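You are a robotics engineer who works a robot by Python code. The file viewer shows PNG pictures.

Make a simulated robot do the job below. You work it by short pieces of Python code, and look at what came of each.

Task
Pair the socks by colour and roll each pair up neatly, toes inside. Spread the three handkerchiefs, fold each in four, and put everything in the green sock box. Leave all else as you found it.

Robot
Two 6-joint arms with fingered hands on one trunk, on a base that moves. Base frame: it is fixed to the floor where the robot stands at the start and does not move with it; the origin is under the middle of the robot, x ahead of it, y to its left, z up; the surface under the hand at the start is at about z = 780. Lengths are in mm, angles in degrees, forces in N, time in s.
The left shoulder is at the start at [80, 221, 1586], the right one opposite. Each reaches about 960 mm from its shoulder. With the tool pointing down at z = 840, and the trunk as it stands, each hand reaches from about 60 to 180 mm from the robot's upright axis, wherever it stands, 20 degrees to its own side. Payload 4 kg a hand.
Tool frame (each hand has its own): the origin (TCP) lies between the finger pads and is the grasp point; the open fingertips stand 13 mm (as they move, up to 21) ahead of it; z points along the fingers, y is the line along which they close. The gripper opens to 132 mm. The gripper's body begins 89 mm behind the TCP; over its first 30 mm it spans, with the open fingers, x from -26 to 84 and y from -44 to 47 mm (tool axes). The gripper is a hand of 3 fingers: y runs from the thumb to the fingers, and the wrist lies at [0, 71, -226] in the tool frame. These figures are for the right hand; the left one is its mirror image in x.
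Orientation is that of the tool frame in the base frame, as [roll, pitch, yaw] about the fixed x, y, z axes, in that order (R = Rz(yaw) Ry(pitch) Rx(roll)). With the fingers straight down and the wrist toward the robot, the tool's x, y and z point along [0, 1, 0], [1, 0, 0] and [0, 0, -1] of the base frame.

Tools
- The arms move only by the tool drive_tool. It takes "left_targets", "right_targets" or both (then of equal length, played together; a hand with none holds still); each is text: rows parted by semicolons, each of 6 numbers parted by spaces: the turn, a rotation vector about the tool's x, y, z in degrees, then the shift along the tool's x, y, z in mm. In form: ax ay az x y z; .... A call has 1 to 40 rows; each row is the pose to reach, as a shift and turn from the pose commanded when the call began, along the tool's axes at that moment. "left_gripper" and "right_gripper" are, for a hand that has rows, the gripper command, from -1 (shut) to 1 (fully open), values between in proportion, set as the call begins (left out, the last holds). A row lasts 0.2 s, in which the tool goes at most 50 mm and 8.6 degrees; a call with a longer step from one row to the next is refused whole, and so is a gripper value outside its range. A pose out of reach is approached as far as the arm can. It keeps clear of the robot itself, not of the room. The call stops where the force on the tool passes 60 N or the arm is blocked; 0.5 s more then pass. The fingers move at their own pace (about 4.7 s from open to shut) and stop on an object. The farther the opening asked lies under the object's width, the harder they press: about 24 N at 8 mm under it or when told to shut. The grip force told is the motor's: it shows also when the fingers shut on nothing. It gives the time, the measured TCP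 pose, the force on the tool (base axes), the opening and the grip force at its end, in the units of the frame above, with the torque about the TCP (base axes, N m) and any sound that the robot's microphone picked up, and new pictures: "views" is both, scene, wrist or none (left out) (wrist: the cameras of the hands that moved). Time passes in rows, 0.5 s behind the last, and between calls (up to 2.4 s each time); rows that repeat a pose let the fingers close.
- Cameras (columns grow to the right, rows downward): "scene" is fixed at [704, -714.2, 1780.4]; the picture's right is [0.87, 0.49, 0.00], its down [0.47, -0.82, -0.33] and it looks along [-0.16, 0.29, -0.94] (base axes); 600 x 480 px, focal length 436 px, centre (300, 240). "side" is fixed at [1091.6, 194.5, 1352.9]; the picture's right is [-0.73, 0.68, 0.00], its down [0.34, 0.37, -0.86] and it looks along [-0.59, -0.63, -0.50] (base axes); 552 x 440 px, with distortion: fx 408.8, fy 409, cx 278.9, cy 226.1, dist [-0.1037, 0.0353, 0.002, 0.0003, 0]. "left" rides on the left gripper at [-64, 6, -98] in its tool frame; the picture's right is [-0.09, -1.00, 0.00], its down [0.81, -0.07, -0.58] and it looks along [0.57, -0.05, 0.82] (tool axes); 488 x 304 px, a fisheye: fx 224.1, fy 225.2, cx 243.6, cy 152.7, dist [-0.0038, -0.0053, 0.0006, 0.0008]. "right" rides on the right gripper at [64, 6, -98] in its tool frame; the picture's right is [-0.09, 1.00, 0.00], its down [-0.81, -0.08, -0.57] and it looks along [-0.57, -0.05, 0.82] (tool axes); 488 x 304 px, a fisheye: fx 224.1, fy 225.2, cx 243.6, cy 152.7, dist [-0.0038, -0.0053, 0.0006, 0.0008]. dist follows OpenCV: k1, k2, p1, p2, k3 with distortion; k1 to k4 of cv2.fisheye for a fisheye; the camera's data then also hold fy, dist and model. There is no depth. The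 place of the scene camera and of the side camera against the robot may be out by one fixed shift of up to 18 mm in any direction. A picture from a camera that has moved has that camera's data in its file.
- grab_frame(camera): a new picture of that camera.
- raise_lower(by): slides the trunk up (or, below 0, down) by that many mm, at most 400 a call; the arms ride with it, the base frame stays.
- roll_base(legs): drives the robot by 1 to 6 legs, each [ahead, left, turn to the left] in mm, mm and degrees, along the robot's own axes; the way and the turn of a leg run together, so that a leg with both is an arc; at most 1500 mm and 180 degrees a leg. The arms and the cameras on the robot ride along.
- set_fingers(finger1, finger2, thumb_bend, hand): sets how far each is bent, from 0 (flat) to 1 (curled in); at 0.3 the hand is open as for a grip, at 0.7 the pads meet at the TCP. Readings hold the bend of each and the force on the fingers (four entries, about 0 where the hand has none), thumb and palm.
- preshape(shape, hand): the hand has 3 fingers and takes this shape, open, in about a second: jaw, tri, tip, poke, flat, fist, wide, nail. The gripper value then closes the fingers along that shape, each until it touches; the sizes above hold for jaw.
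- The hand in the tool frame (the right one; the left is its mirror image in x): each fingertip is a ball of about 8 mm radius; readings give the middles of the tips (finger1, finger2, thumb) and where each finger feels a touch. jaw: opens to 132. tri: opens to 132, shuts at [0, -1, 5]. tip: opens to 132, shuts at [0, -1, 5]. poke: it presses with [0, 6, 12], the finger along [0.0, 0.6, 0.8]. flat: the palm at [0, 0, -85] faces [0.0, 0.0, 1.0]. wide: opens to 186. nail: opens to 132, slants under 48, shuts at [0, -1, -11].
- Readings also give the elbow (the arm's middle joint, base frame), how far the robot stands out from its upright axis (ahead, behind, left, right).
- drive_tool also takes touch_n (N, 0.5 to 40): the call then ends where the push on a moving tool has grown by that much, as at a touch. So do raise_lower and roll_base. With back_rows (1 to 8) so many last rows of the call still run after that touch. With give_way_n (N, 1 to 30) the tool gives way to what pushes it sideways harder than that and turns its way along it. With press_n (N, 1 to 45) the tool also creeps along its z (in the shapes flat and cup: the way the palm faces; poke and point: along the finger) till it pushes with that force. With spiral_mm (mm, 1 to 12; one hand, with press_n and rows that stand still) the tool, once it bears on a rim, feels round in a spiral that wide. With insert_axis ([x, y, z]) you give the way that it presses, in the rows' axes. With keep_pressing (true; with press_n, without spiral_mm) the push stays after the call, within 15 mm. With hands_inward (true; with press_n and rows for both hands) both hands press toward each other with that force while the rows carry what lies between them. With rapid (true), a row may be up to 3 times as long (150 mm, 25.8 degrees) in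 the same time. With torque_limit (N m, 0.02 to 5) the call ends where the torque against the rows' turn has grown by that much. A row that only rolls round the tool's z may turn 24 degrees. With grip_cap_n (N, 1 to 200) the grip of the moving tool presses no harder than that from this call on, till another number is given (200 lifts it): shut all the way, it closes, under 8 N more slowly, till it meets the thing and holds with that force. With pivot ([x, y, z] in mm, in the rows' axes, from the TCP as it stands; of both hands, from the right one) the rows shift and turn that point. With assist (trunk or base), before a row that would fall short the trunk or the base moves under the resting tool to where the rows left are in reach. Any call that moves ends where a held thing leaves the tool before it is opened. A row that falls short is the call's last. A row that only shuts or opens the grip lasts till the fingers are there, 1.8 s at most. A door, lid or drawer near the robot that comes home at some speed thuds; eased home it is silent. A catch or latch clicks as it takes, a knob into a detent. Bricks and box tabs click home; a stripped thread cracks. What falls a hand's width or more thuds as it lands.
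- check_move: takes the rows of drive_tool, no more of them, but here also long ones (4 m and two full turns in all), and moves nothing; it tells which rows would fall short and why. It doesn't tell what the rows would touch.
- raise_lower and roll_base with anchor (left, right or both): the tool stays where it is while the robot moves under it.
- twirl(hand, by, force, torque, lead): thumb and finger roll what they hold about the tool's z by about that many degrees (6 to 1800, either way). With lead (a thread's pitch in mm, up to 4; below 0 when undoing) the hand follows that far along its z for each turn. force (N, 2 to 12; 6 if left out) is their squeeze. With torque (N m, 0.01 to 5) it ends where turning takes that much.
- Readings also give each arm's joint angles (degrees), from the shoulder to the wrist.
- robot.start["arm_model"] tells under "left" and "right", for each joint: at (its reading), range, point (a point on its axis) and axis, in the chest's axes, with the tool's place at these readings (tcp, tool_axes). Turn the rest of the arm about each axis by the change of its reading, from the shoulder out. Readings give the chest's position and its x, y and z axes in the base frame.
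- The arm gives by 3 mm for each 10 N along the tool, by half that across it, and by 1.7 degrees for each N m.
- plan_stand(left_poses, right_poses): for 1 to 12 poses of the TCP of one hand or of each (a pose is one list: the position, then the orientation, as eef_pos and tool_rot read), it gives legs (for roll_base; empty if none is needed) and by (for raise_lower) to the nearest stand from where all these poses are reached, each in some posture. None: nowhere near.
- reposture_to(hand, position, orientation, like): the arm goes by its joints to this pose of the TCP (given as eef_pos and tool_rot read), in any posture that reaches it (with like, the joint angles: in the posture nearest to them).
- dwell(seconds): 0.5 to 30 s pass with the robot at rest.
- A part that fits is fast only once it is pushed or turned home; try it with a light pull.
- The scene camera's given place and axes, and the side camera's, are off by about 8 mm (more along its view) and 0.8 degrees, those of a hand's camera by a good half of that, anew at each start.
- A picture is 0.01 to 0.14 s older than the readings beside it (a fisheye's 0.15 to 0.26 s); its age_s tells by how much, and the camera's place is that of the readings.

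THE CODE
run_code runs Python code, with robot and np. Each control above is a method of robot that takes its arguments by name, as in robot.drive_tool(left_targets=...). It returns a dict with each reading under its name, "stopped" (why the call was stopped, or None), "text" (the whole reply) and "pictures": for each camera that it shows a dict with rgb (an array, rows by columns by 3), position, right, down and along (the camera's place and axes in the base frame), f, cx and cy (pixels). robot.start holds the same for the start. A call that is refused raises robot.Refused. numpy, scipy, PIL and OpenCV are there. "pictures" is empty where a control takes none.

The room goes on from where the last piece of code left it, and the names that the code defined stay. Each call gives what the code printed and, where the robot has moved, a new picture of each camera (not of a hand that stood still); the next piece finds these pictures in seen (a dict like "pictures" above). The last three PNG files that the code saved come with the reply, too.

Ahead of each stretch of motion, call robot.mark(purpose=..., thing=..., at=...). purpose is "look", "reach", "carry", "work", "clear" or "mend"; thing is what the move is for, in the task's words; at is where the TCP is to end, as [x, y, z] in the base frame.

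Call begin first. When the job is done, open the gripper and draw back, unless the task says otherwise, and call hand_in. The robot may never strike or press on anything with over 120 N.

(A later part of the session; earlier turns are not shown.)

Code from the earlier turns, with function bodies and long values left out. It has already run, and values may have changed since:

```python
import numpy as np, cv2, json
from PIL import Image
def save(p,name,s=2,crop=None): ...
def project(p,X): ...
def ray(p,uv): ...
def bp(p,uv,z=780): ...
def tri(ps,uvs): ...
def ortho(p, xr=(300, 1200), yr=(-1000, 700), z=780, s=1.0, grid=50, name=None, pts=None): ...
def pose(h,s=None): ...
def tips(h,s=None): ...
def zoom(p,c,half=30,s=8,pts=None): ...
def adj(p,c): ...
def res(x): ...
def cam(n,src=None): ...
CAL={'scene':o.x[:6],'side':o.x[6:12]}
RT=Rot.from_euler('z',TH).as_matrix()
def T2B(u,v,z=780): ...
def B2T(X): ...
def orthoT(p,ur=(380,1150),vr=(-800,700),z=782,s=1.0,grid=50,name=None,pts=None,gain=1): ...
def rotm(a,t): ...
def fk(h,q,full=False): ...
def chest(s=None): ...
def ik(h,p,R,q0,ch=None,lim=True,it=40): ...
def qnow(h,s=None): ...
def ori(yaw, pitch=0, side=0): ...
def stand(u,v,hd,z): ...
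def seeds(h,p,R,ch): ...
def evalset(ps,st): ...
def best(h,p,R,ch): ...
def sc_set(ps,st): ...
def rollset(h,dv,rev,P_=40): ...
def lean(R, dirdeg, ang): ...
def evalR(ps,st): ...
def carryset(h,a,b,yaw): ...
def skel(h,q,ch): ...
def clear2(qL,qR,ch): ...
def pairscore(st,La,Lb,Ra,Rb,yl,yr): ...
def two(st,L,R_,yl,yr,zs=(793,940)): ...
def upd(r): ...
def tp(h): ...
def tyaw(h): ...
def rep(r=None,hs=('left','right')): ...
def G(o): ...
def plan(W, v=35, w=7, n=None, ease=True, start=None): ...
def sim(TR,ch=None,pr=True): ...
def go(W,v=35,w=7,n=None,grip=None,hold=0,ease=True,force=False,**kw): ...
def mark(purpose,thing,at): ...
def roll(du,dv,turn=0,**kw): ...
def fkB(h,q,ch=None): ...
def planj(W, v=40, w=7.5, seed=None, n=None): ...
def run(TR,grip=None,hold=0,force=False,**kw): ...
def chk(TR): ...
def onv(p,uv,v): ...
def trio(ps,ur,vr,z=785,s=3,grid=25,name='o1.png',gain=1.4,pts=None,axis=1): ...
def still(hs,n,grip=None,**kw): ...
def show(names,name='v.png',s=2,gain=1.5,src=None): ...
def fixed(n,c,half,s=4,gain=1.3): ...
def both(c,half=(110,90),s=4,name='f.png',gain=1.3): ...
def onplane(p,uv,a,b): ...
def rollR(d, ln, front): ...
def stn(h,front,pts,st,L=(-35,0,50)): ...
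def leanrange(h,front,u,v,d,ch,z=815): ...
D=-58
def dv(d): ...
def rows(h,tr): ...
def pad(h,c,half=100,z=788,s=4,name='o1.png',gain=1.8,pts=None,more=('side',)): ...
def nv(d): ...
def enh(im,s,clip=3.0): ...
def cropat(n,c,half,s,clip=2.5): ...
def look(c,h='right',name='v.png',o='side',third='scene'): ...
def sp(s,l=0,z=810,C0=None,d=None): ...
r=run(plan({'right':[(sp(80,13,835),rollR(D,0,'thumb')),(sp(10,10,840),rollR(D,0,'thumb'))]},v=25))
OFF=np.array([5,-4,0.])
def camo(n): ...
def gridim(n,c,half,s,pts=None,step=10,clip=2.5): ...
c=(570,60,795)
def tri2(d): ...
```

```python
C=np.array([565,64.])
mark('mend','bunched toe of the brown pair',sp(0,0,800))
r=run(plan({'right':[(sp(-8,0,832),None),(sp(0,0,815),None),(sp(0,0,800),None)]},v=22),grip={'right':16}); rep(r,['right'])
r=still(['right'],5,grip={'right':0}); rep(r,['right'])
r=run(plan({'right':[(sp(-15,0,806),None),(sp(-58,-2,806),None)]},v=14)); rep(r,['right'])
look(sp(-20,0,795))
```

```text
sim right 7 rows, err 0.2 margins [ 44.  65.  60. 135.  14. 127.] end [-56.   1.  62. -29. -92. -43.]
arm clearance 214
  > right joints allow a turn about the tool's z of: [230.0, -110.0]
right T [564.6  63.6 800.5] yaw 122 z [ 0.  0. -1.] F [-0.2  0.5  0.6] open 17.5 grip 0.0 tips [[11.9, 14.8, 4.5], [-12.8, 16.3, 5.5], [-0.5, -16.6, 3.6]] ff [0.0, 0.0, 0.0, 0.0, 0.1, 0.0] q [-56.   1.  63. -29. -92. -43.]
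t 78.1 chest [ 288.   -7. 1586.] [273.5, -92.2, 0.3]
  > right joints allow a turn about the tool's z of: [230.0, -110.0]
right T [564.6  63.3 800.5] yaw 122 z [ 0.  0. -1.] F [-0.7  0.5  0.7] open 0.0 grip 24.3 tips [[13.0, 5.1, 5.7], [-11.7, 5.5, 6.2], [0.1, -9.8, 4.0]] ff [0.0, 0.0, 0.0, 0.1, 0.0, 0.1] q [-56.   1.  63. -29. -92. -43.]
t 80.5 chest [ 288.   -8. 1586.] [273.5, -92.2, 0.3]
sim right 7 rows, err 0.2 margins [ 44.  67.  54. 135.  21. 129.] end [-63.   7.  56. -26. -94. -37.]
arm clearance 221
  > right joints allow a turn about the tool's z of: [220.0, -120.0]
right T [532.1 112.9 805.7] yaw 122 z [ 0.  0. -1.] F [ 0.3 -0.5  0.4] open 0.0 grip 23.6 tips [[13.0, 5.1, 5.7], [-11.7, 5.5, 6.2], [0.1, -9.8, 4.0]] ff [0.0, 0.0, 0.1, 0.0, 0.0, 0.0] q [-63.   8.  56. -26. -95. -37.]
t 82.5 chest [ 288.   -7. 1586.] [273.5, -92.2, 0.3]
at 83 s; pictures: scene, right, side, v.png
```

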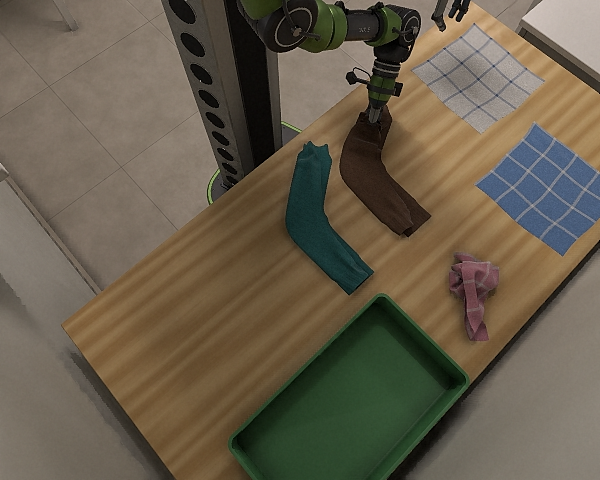

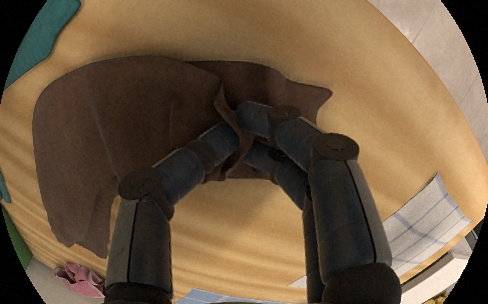

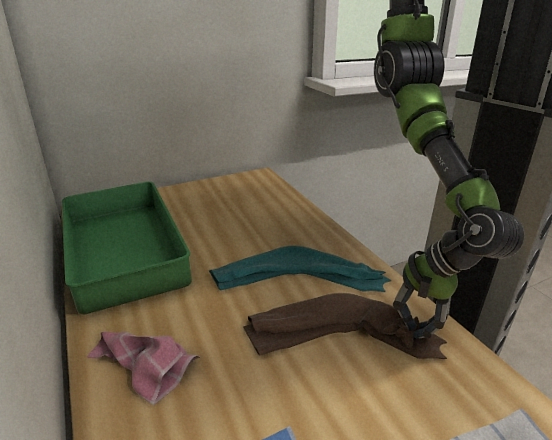

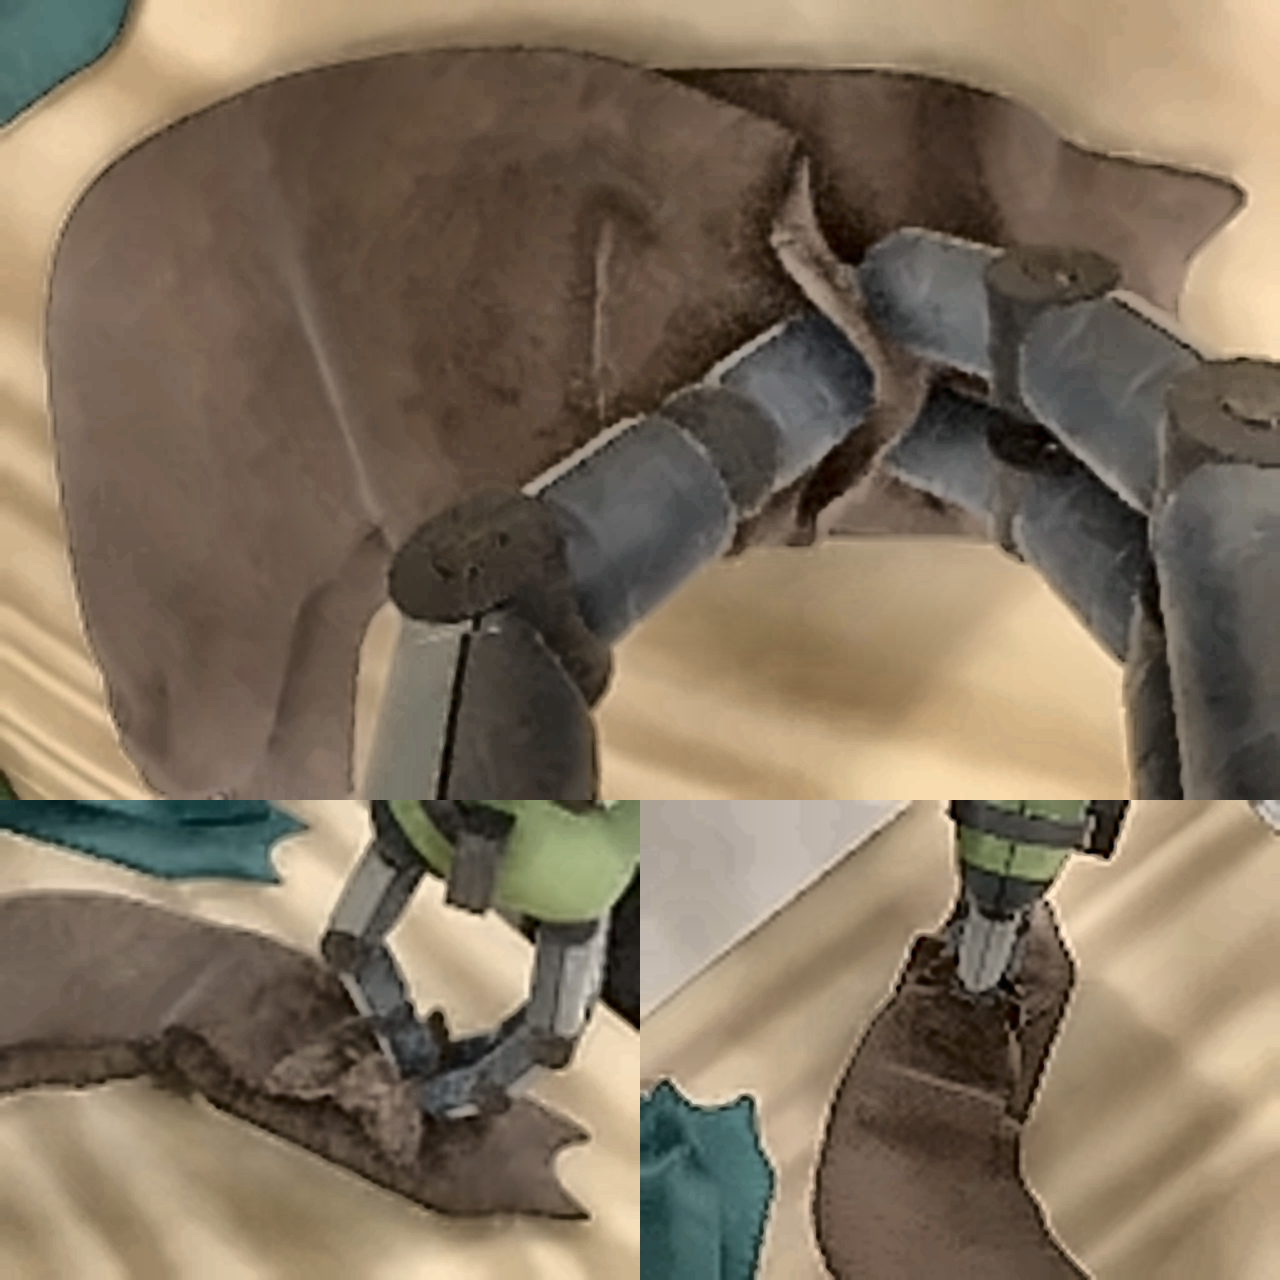

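```python
r=run(plan({'right':[(sp(-92,-6,804),None)]},v=12)); rep(r,['right'])
r=run(plan({'right':[(sp(-104,-6,806),None),(sp(-108,-6,826),rollR(D,-4,'thumb'))]},n=8),grip={'right':36}); rep(r,['right'])
look(sp(-80,0,795))
pad('right',(520,130),pts=[B2T(x) for x in tips('right')],z=784)
```

```text
sim right 5 rows, err 0.2 margins [ 41.  74.  47. 138.  21. 135.] end [-66.  12.  49. -24. -94. -34.]
arm clearance 193
  > right joints allow a turn about the tool's z of: [210.0, -120.0]
right T [511.9 138.5 803.7] yaw 122 z [ 0. -0. -1.] F [ 0.1 -0.2 -0.2] open 0.0 grip 24.1 tips [[13.0, 5.1, 5.7], [-11.7, 5.5, 6.2], [0.1, -9.8, 4.0]] ff [0.0, 0.1, 0.1, 0.0, 0.0, 0.0] q [-67.  12.  49. -24. -94. -33.]
t 83.9 chest [ 287.   -7. 1586.] [273.5, -92.2, 0.3]
sim right 8 rows, err 0.1 margins [ 38.  79.  44. 139.  15. 139.] end [ -69.   15.   48.  -25. -100.  -33.]
arm clearance 168
  > right joints allow a turn about the tool's z of: [210.0, -130.0]
right T [502.2 152.3 825.8] yaw 122 z [ 0.04 -0.06 -1.  ] F [ 0.3  0.2 -0.1] open 36.6 grip 0.2 tips [[11.8, 26.0, 4.8], [-12.3, 26.4, 4.8], [-0.3, -26.6, 3.8]] ff [0.1, 0.1, 0.1, 0.0, 0.0, 0.0] q [ -69.   15.   48.  -24. -100.  -32.]
t 86.0 chest [ 287.   -7. 1586.] [273.5, -92.2, 0.3]
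at 86 s; pictures: scene, right, side, v.png, o1.png
```

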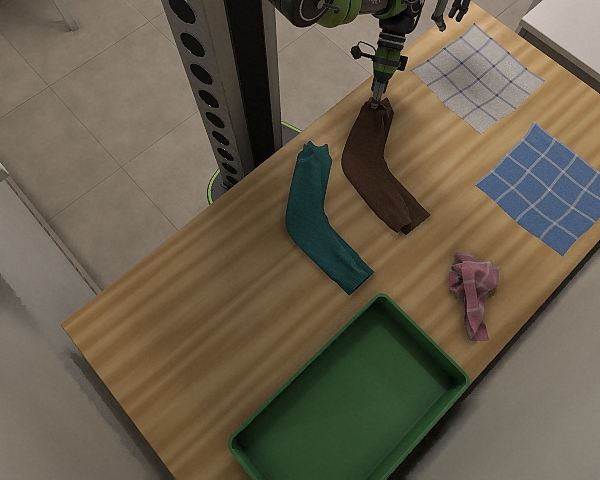

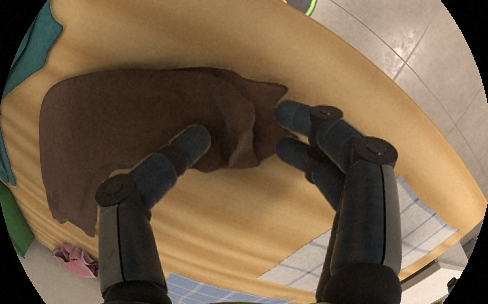

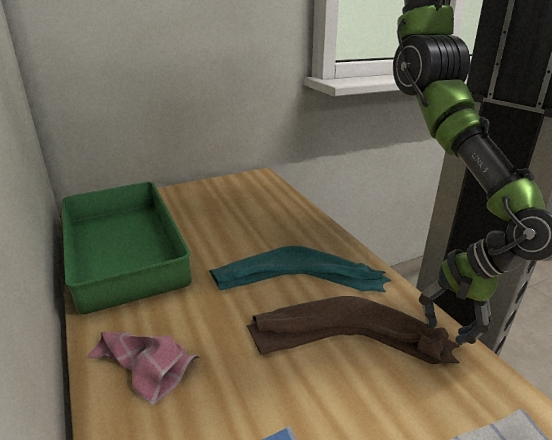

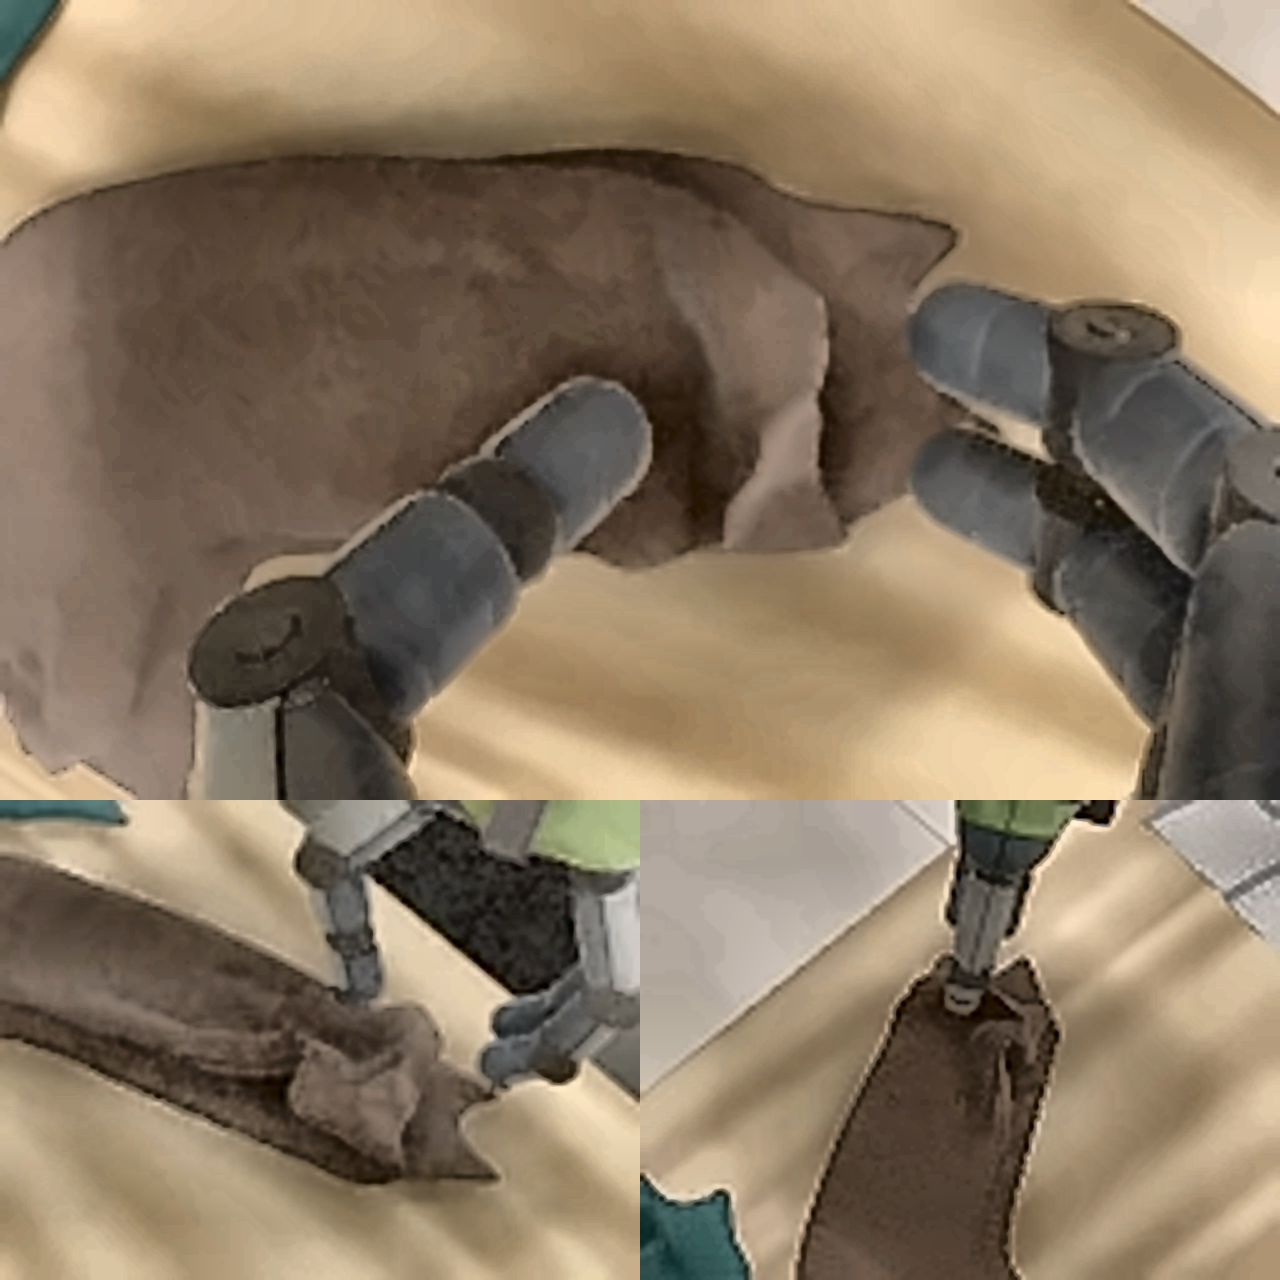

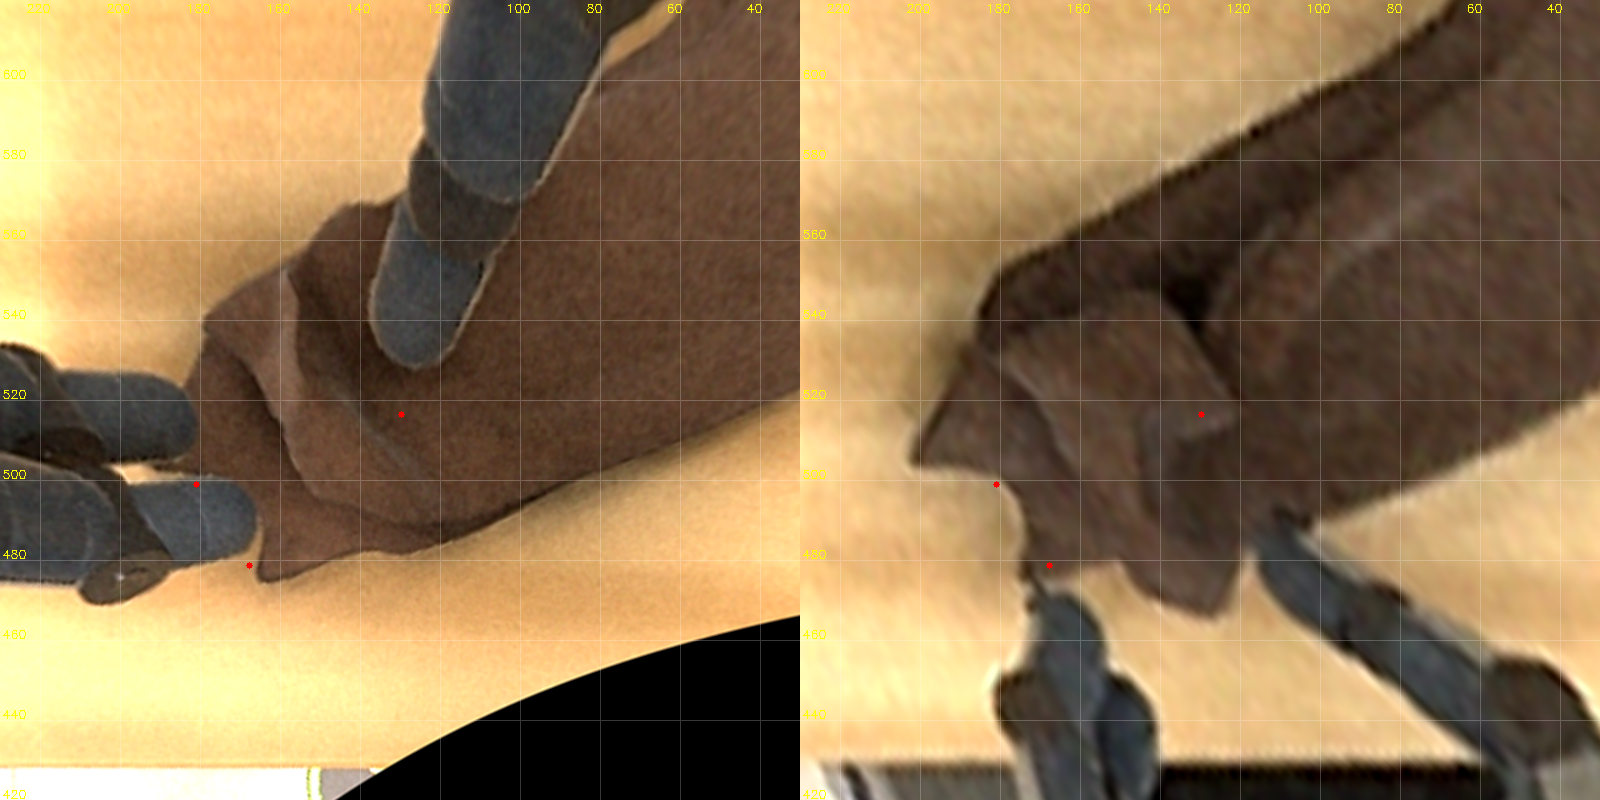

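```python
C=np.array([514,141.]); D=-59
mark('reach','toes of the brown pair',sp(0,0,797))
r=run(plan({'right':[(sp(0,0,815),rollR(D,-4,'thumb')),(sp(0,0,798),None)]},v=14)); rep(r,['right'])
r=still(['right'],3,press_n=9); rep(r,['right'])
look(sp(0,0,795),name='v0.png')
r=still(['right'],8,grip={'right':0},press_n=9); rep(r,['right'])
look(sp(0,0,795))
```

```text
sim right 5 rows, err 0.2 margins [ 39.  80.  37. 139.  15. 139.] end [-67.  18.  39. -25. -93. -30.]
arm clearance 171
  > right joints allow a turn about the tool's z of: [220.0, -130.0]
right T [514.3 141.8 798.4] yaw 121 z [ 0.04 -0.06 -1.  ] F [-0.2 -0.2  1.1] open 36.6 grip 0.1 tips [[11.8, 26.0, 4.8], [-12.3, 26.4, 4.8], [-0.3, -26.6, 3.8]] ff [0.0, 0.0, 0.1, 0.0, 0.0, 0.1] q [-68.  18.  38. -25. -94. -30.]
t 87.5 chest [ 287.   -7. 1586.] [273.5, -92.2, 0.3]
  > right joints allow a turn about the tool's z of: [210.0, -130.0]
right T [514.1 142.4 796.5] yaw 121 z [ 0.04 -0.05 -1.  ] F [-1.   0.3  8.7] open 36.0 grip 0.1 tips [[11.7, 24.9, 3.9], [-12.3, 24.8, 4.4], [-0.3, -26.6, 3.8]] ff [0.0, 0.1, 0.0, 0.0, 0.0, 0.0] q [-67.  18.  38. -25. -93. -30.]
t 88.7 chest [ 287.   -7. 1586.] [273.5, -92.2, 0.3]
  > right joints allow a turn about the tool's z of: [210.0, -130.0]
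right T [514.8 141.5 795.7] yaw 121 z [ 0.04 -0.06 -1.  ] F [0.5 0.7 8.2] open 0.0 grip 24.2 tips [[12.1, 4.0, 4.7], [-11.6, 3.7, 5.1], [-0.3, -11.8, 4.4]] ff [0.0, 0.0, 0.0, 0.0, 0.0, 0.0] q [-67.  18.  37. -25. -93. -30.]
t 92.8 chest [ 287.   -7. 1586.] [273.5, -92.2, 0.3]
at 94 s; pictures: scene, right, side, v0.png, v.png
```

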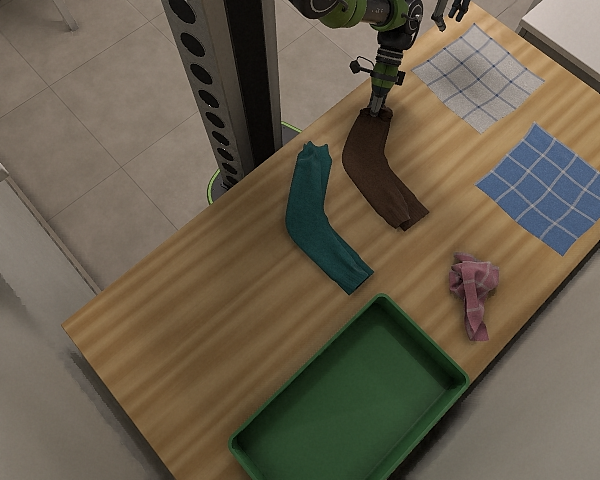

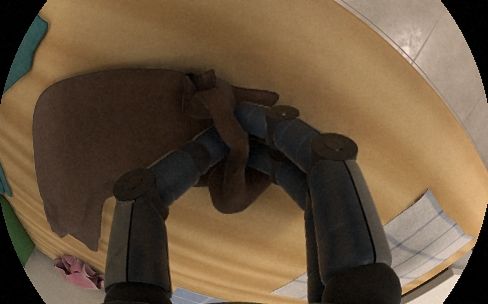

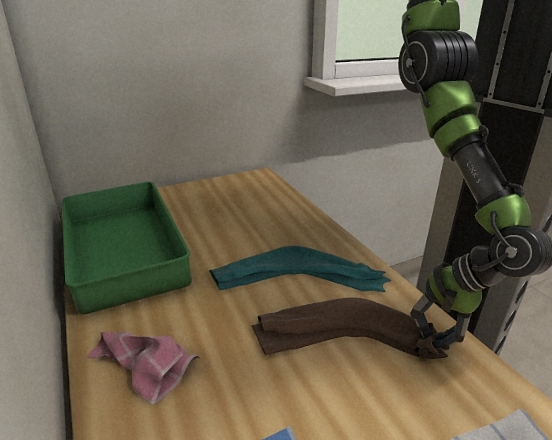

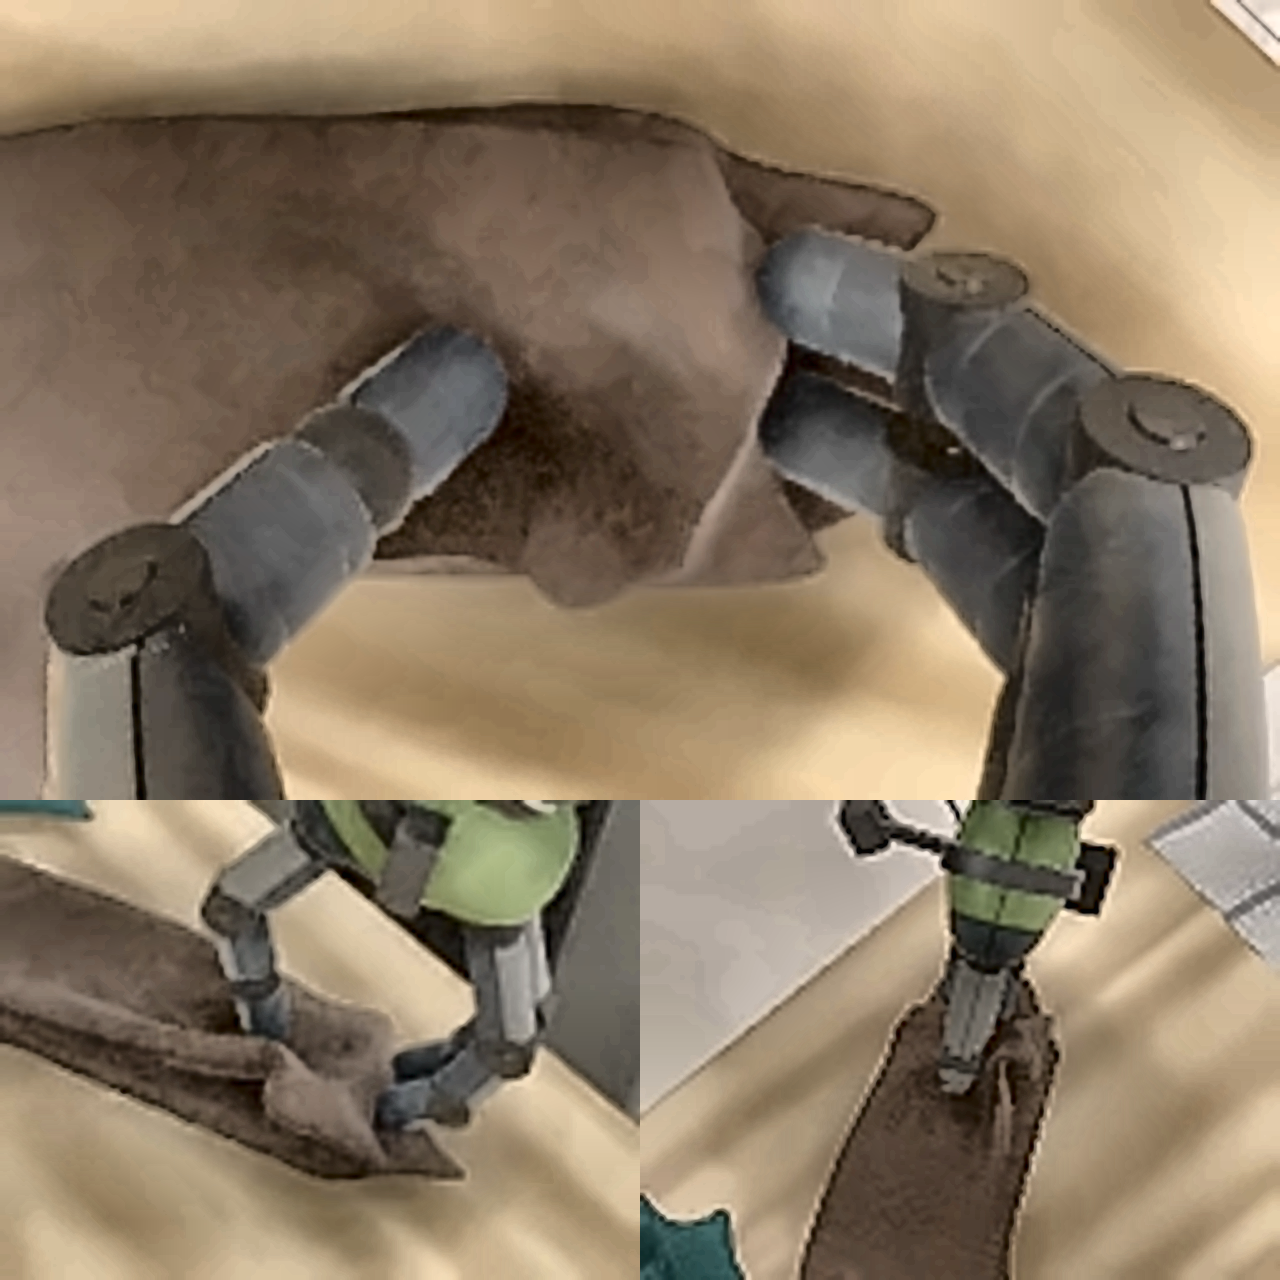

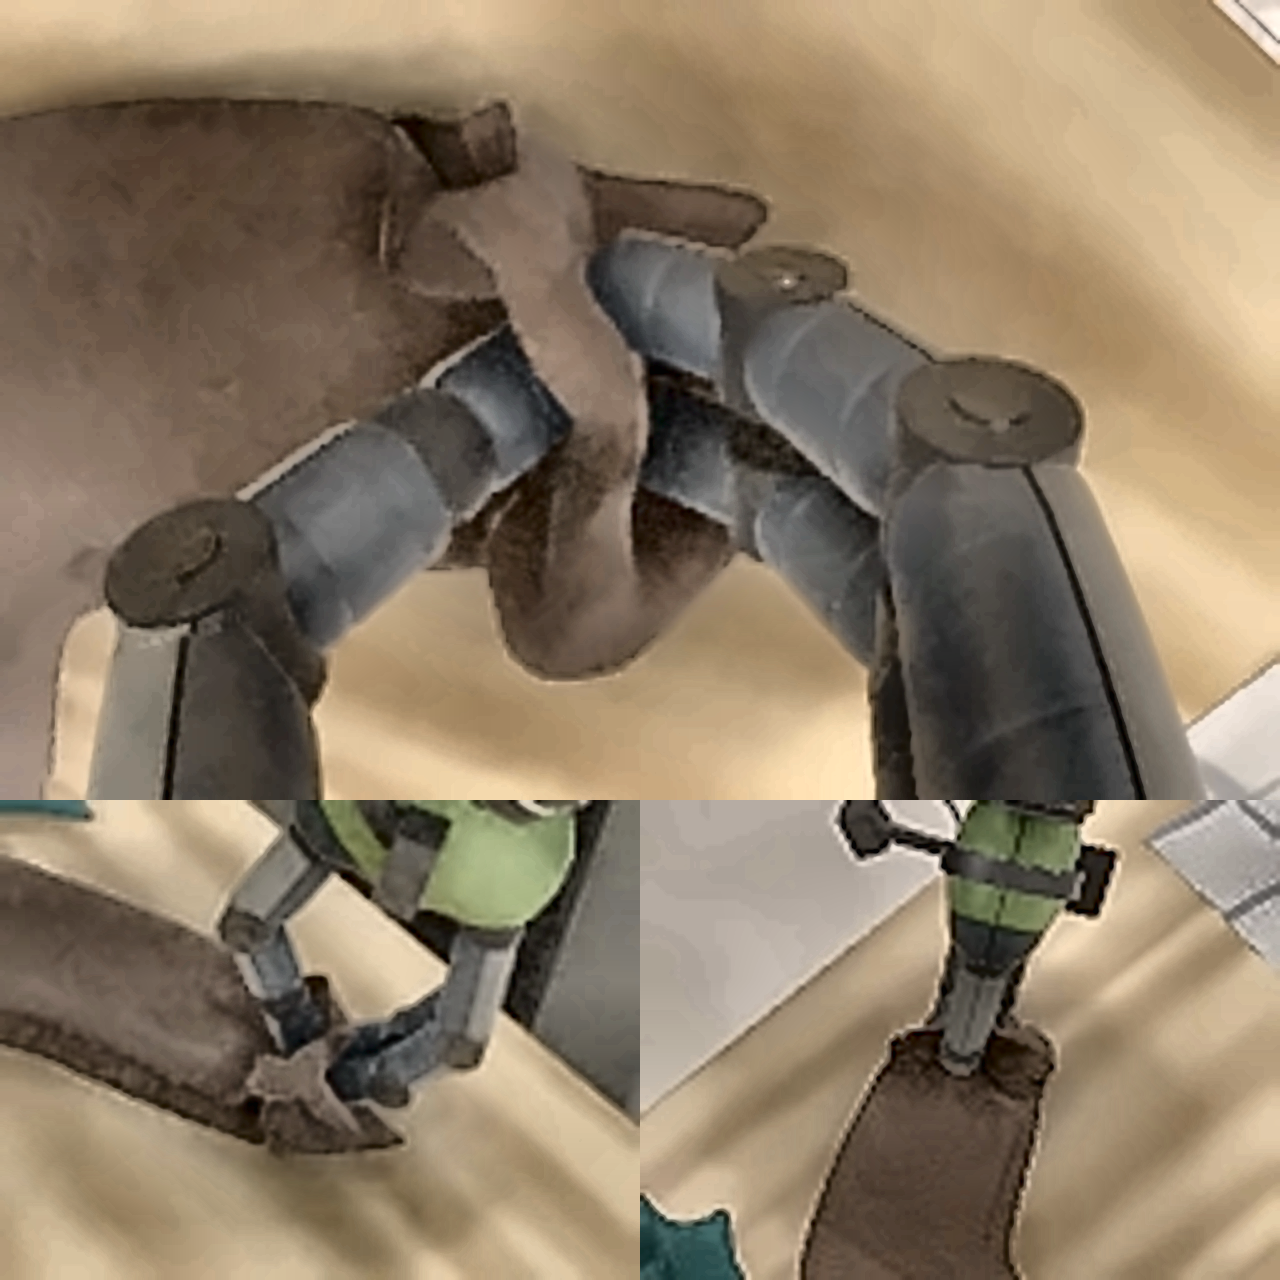

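```python
mark('work','rolling the brown pair',sp(70,0,815))
r=run(plan({'right':[(sp(4,0,825),rollR(D,25,'thumb')),(sp(25,0,852),rollR(D,62,'thumb'))]},v=12,w=7)); rep(r,['right'])
look(sp(30,0,820))
```

```text
sim right 12 rows, err 0.1 margins [ 41.  55.  42. 139.  22.  82.] end [-26. -10.  73.  25. -61. -90.]
arm clearance 186
  > right joints allow a turn about the tool's z of: [100.0, -50.0]
right T [527.1 118.4 849.2] yaw 121 z [-0.46  0.76 -0.47] F [ 0.6 -0.7 -2.5] open 0.3 grip 24.3 tips [[11.3, 3.2, 6.3], [-11.6, 3.8, 4.4], [0.8, -10.3, 3.3]] ff [0.1, 0.1, 0.0, 0.1, 0.0, 0.0] q [-26. -10.  73.  25. -60. -90.]
t 97.1 chest [ 288.   -8. 1586.] [273.5, -92.2, 0.3]
at 97 s; pictures: scene, right, side, v.png
```

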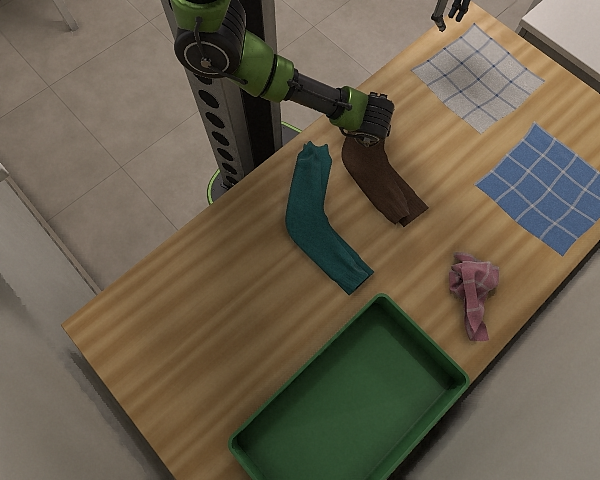

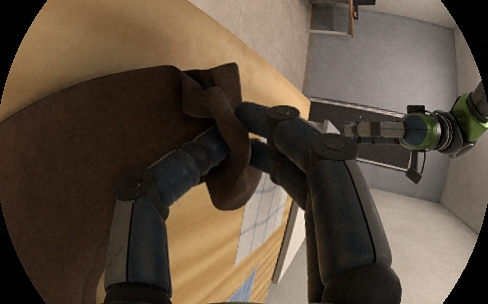

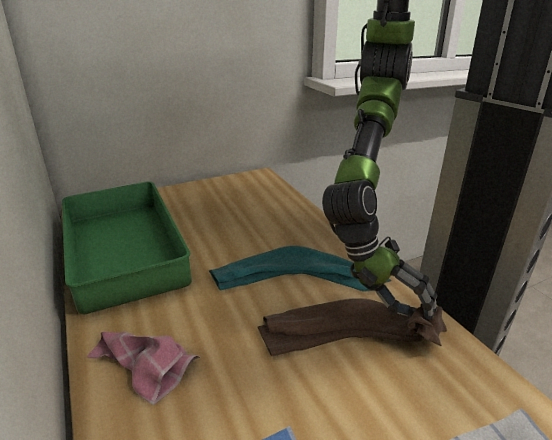

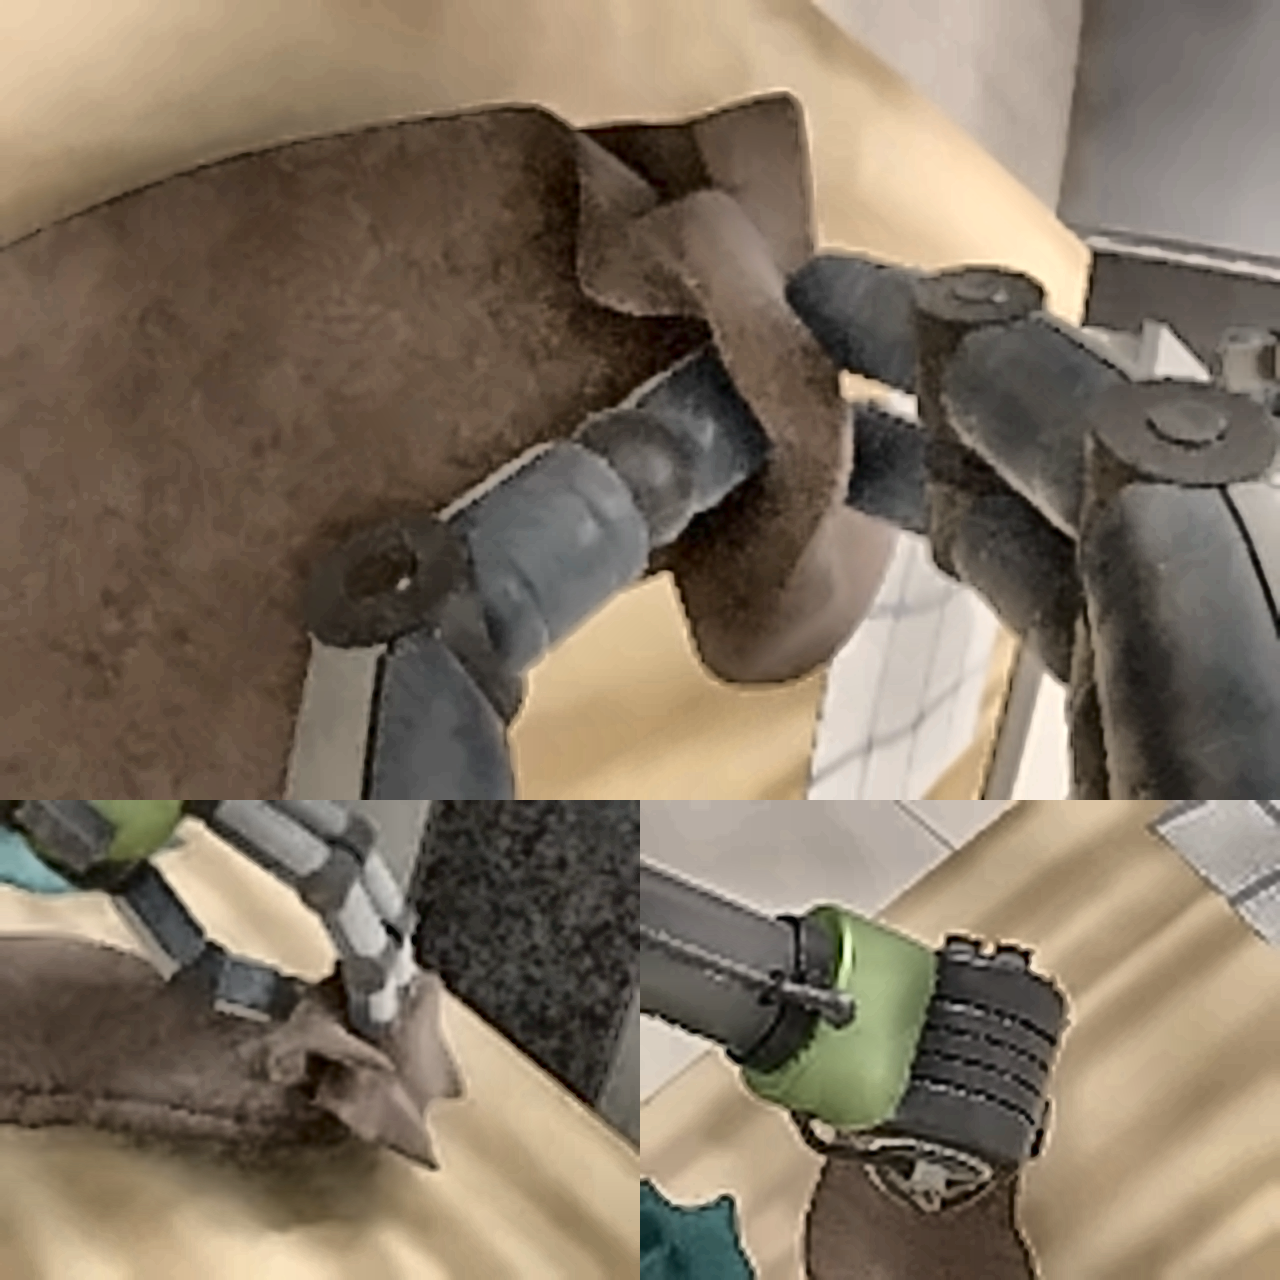

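```python
r=run(plan({'right':[(sp(55,0,858),rollR(D,62,'thumb')),(sp(85,0,852),rollR(D,60,'thumb'))]},v=12,w=7)); rep(r,['right'])
look(sp(70,0,820))
```

```text
sim right 7 rows, err 0.2 margins [ 82.  54.  71. 139.  49.  72.] end [ -14.  -12.   76.   22.  -66. -100.]
arm clearance 292
  > right joints allow a turn about the tool's z of: [110.0, -50.0]
right T [557.9  67.9 852. ] yaw 122 z [-0.44  0.74 -0.5 ] F [ 0.8 -0.3 -2. ] open 0.3 grip 24.5 tips [[11.3, 3.2, 6.3], [-11.6, 3.8, 4.4], [0.8, -10.3, 3.3]] ff [0.1, 0.0, 0.0, 0.0, 0.0, 0.0] q [ -14.  -12.   76.   22.  -65. -100.]
t 99.1 chest [ 288.   -8. 1586.] [273.5, -92.2, 0.3]
at 99 s; pictures: scene, right, side, v.png
```

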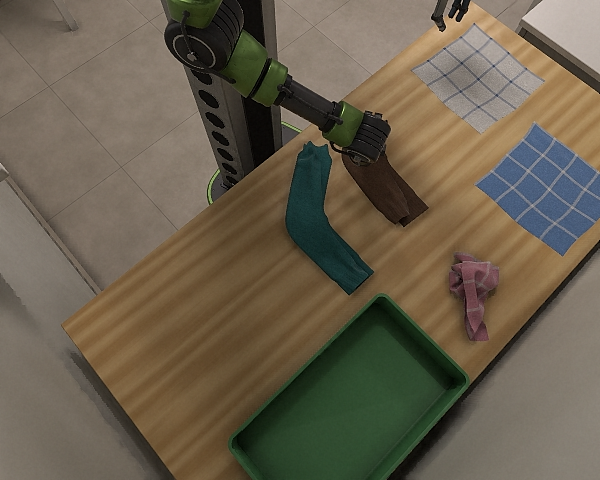

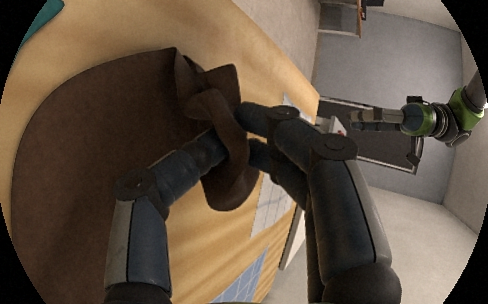

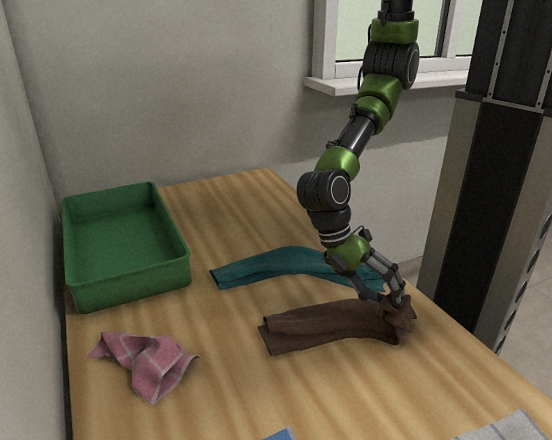

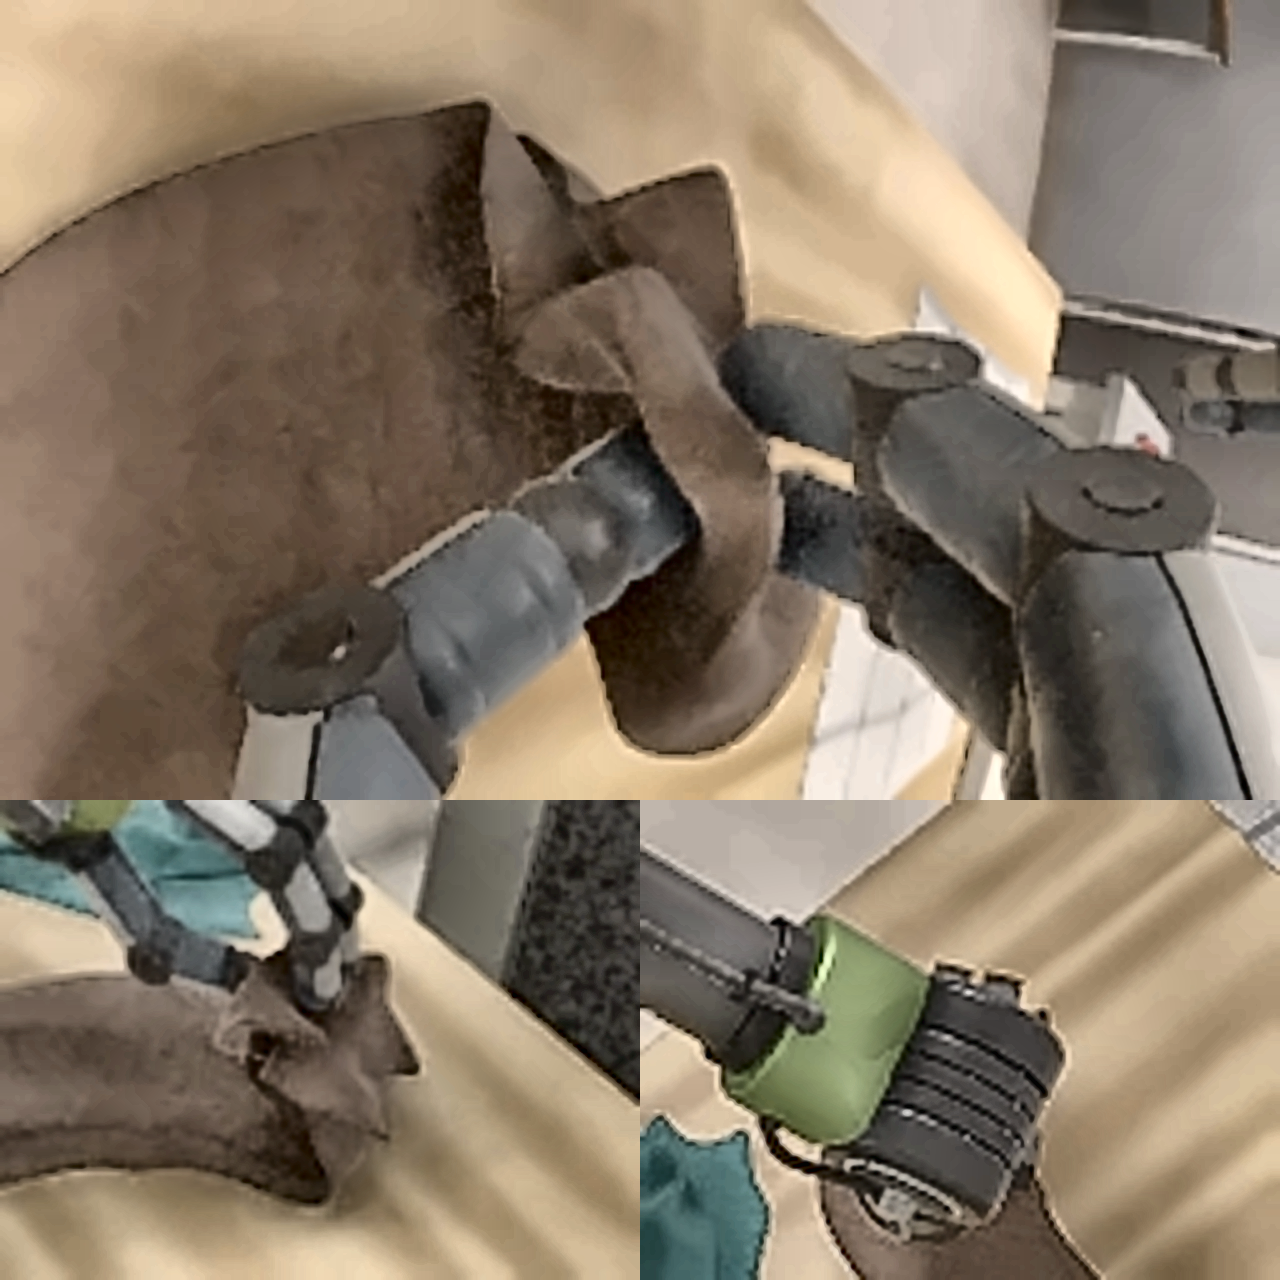

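```python
def sl(X): 
    X=np.asarray(X); return np.array([(X[:2]-C)@dv(D),(X[:2]-C)@nv(D),X[2]]).round(1)
def lk2px(c,px,h='right'):
    # pixel of the look() picture -> (camera, pixel)
    x,y=px
    if y<800: n,half,s=h,(160,100),4
    elif x<640: n,half,s='side',(64,48),5; y-=800
    else: n,half,s='scene',(64,48),5; y-=800; x-=640
    p=cam(n); uv=project(p,T2B(*c)); u0,v0=int(np.clip(uv[0],0,p['rgb'].shape[1])),int(np.clip(uv[1],0,p['rgb'].shape[0]))
    return n,np.array([u0-half[0]+(x+.5)/s-.5,v0-half[1]+(y+.5)/s-.5])
def at(c,px,z,h='right'):
    n,uv=lk2px(c,px,h); return B2T(bp(camo(n),uv,z))
def at2(c,*pxs,h='right'):
    return tri2(dict(lk2px(c,px,h) for px in pxs))
c=sp(70,0,820)
for z in(784,790,796): print(z,sl(at(c,(325,1205),z)),sl(at(c,(487,103),z)))
X,e=at2(c,(385,960),(720,167)); print(sl(X),e)
trio([camo('right'),camo('side')],(480,760),(-100,160),z=788,s=3,grid=20,gain=1.9,pts=[sp(s_) for s_ in range(0,201,50)])
```

```text
784 [ 55.5  43.  784. ] [ 57.5 -48.1 784. ]
790 [ 54.5  49.  790. ] [ 63. -49. 790.]
796 [ 53.4  55.  796. ] [ 68.5 -49.8 796. ]
[ 67.7 -37.9 837.5] [0.8 0.8]
at 99 s; pictures: o1.png
```

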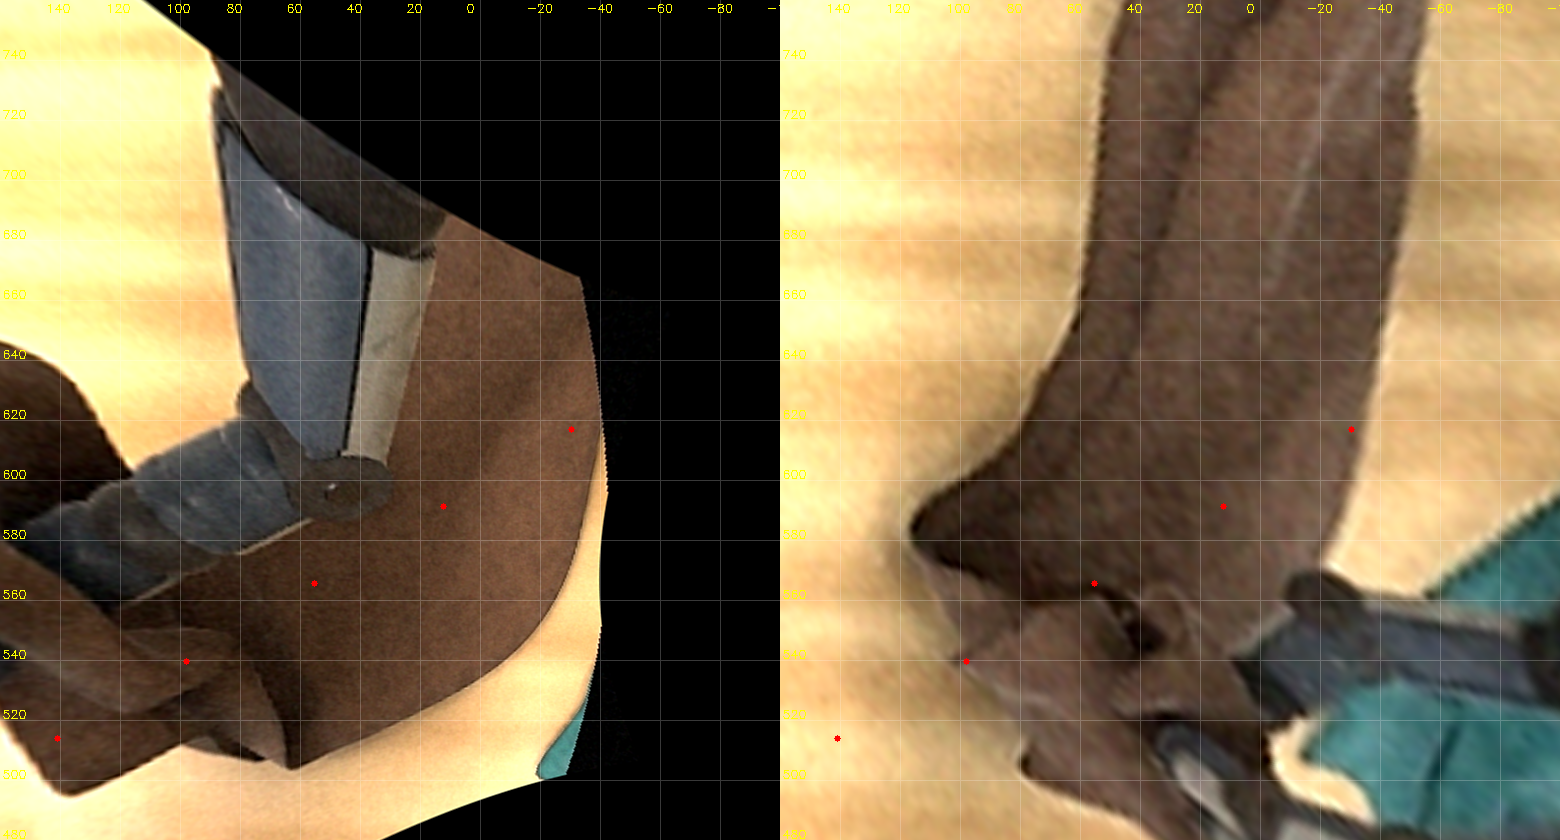

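```python
pr=cam('right'); p0,R0=pose('right')
def tool_pt(uv,x):
    o=R0.T@(pr['position']-p0); w=R0.T@ray(pr,uv); return (o+w*(x-o[0])/w[0]).round(1)
for nm,tP,tD,fD,fP in[('shut',(129,186),(197,157),(280,114),(332,146)),('32',(116,189),(176,157),(321,113),(372,149)),('132',(103,195),(122,160),(383,116),(394,157))]:
    print(nm,'thumb PIP',tool_pt(tP,10),'DIP',tool_pt(tD,7),'finger DIP',tool_pt(fD,21),'PIP',tool_pt(fP,22))
print('thumb base',tool_pt((133,295),8),'finger base',tool_pt((362,285),20))
```

```text
shut thumb PIP [ 10.  -47.7 -39.2] DIP [  7.  -21.9 -18. ] finger DIP [21.  17.1 -9.8] PIP [ 22.   31.2 -38.9]
32 thumb PIP [ 10.  -53.8 -40.9] DIP [  7.  -32.6 -16.7] finger DIP [ 21.   35.8 -11.2] PIP [ 22.   45.6 -42.6]
132 thumb PIP [ 10.  -59.3 -44.5] DIP [  7.  -64.4 -15.5] finger DIP [ 21.   66.3 -16.4] PIP [ 22.   52.  -48.2]
thumb base [  8.  -31.2 -82.9] finger base [ 20.   24.9 -85.9]
at 99 s; pictures: none, as the robot has not moved
```

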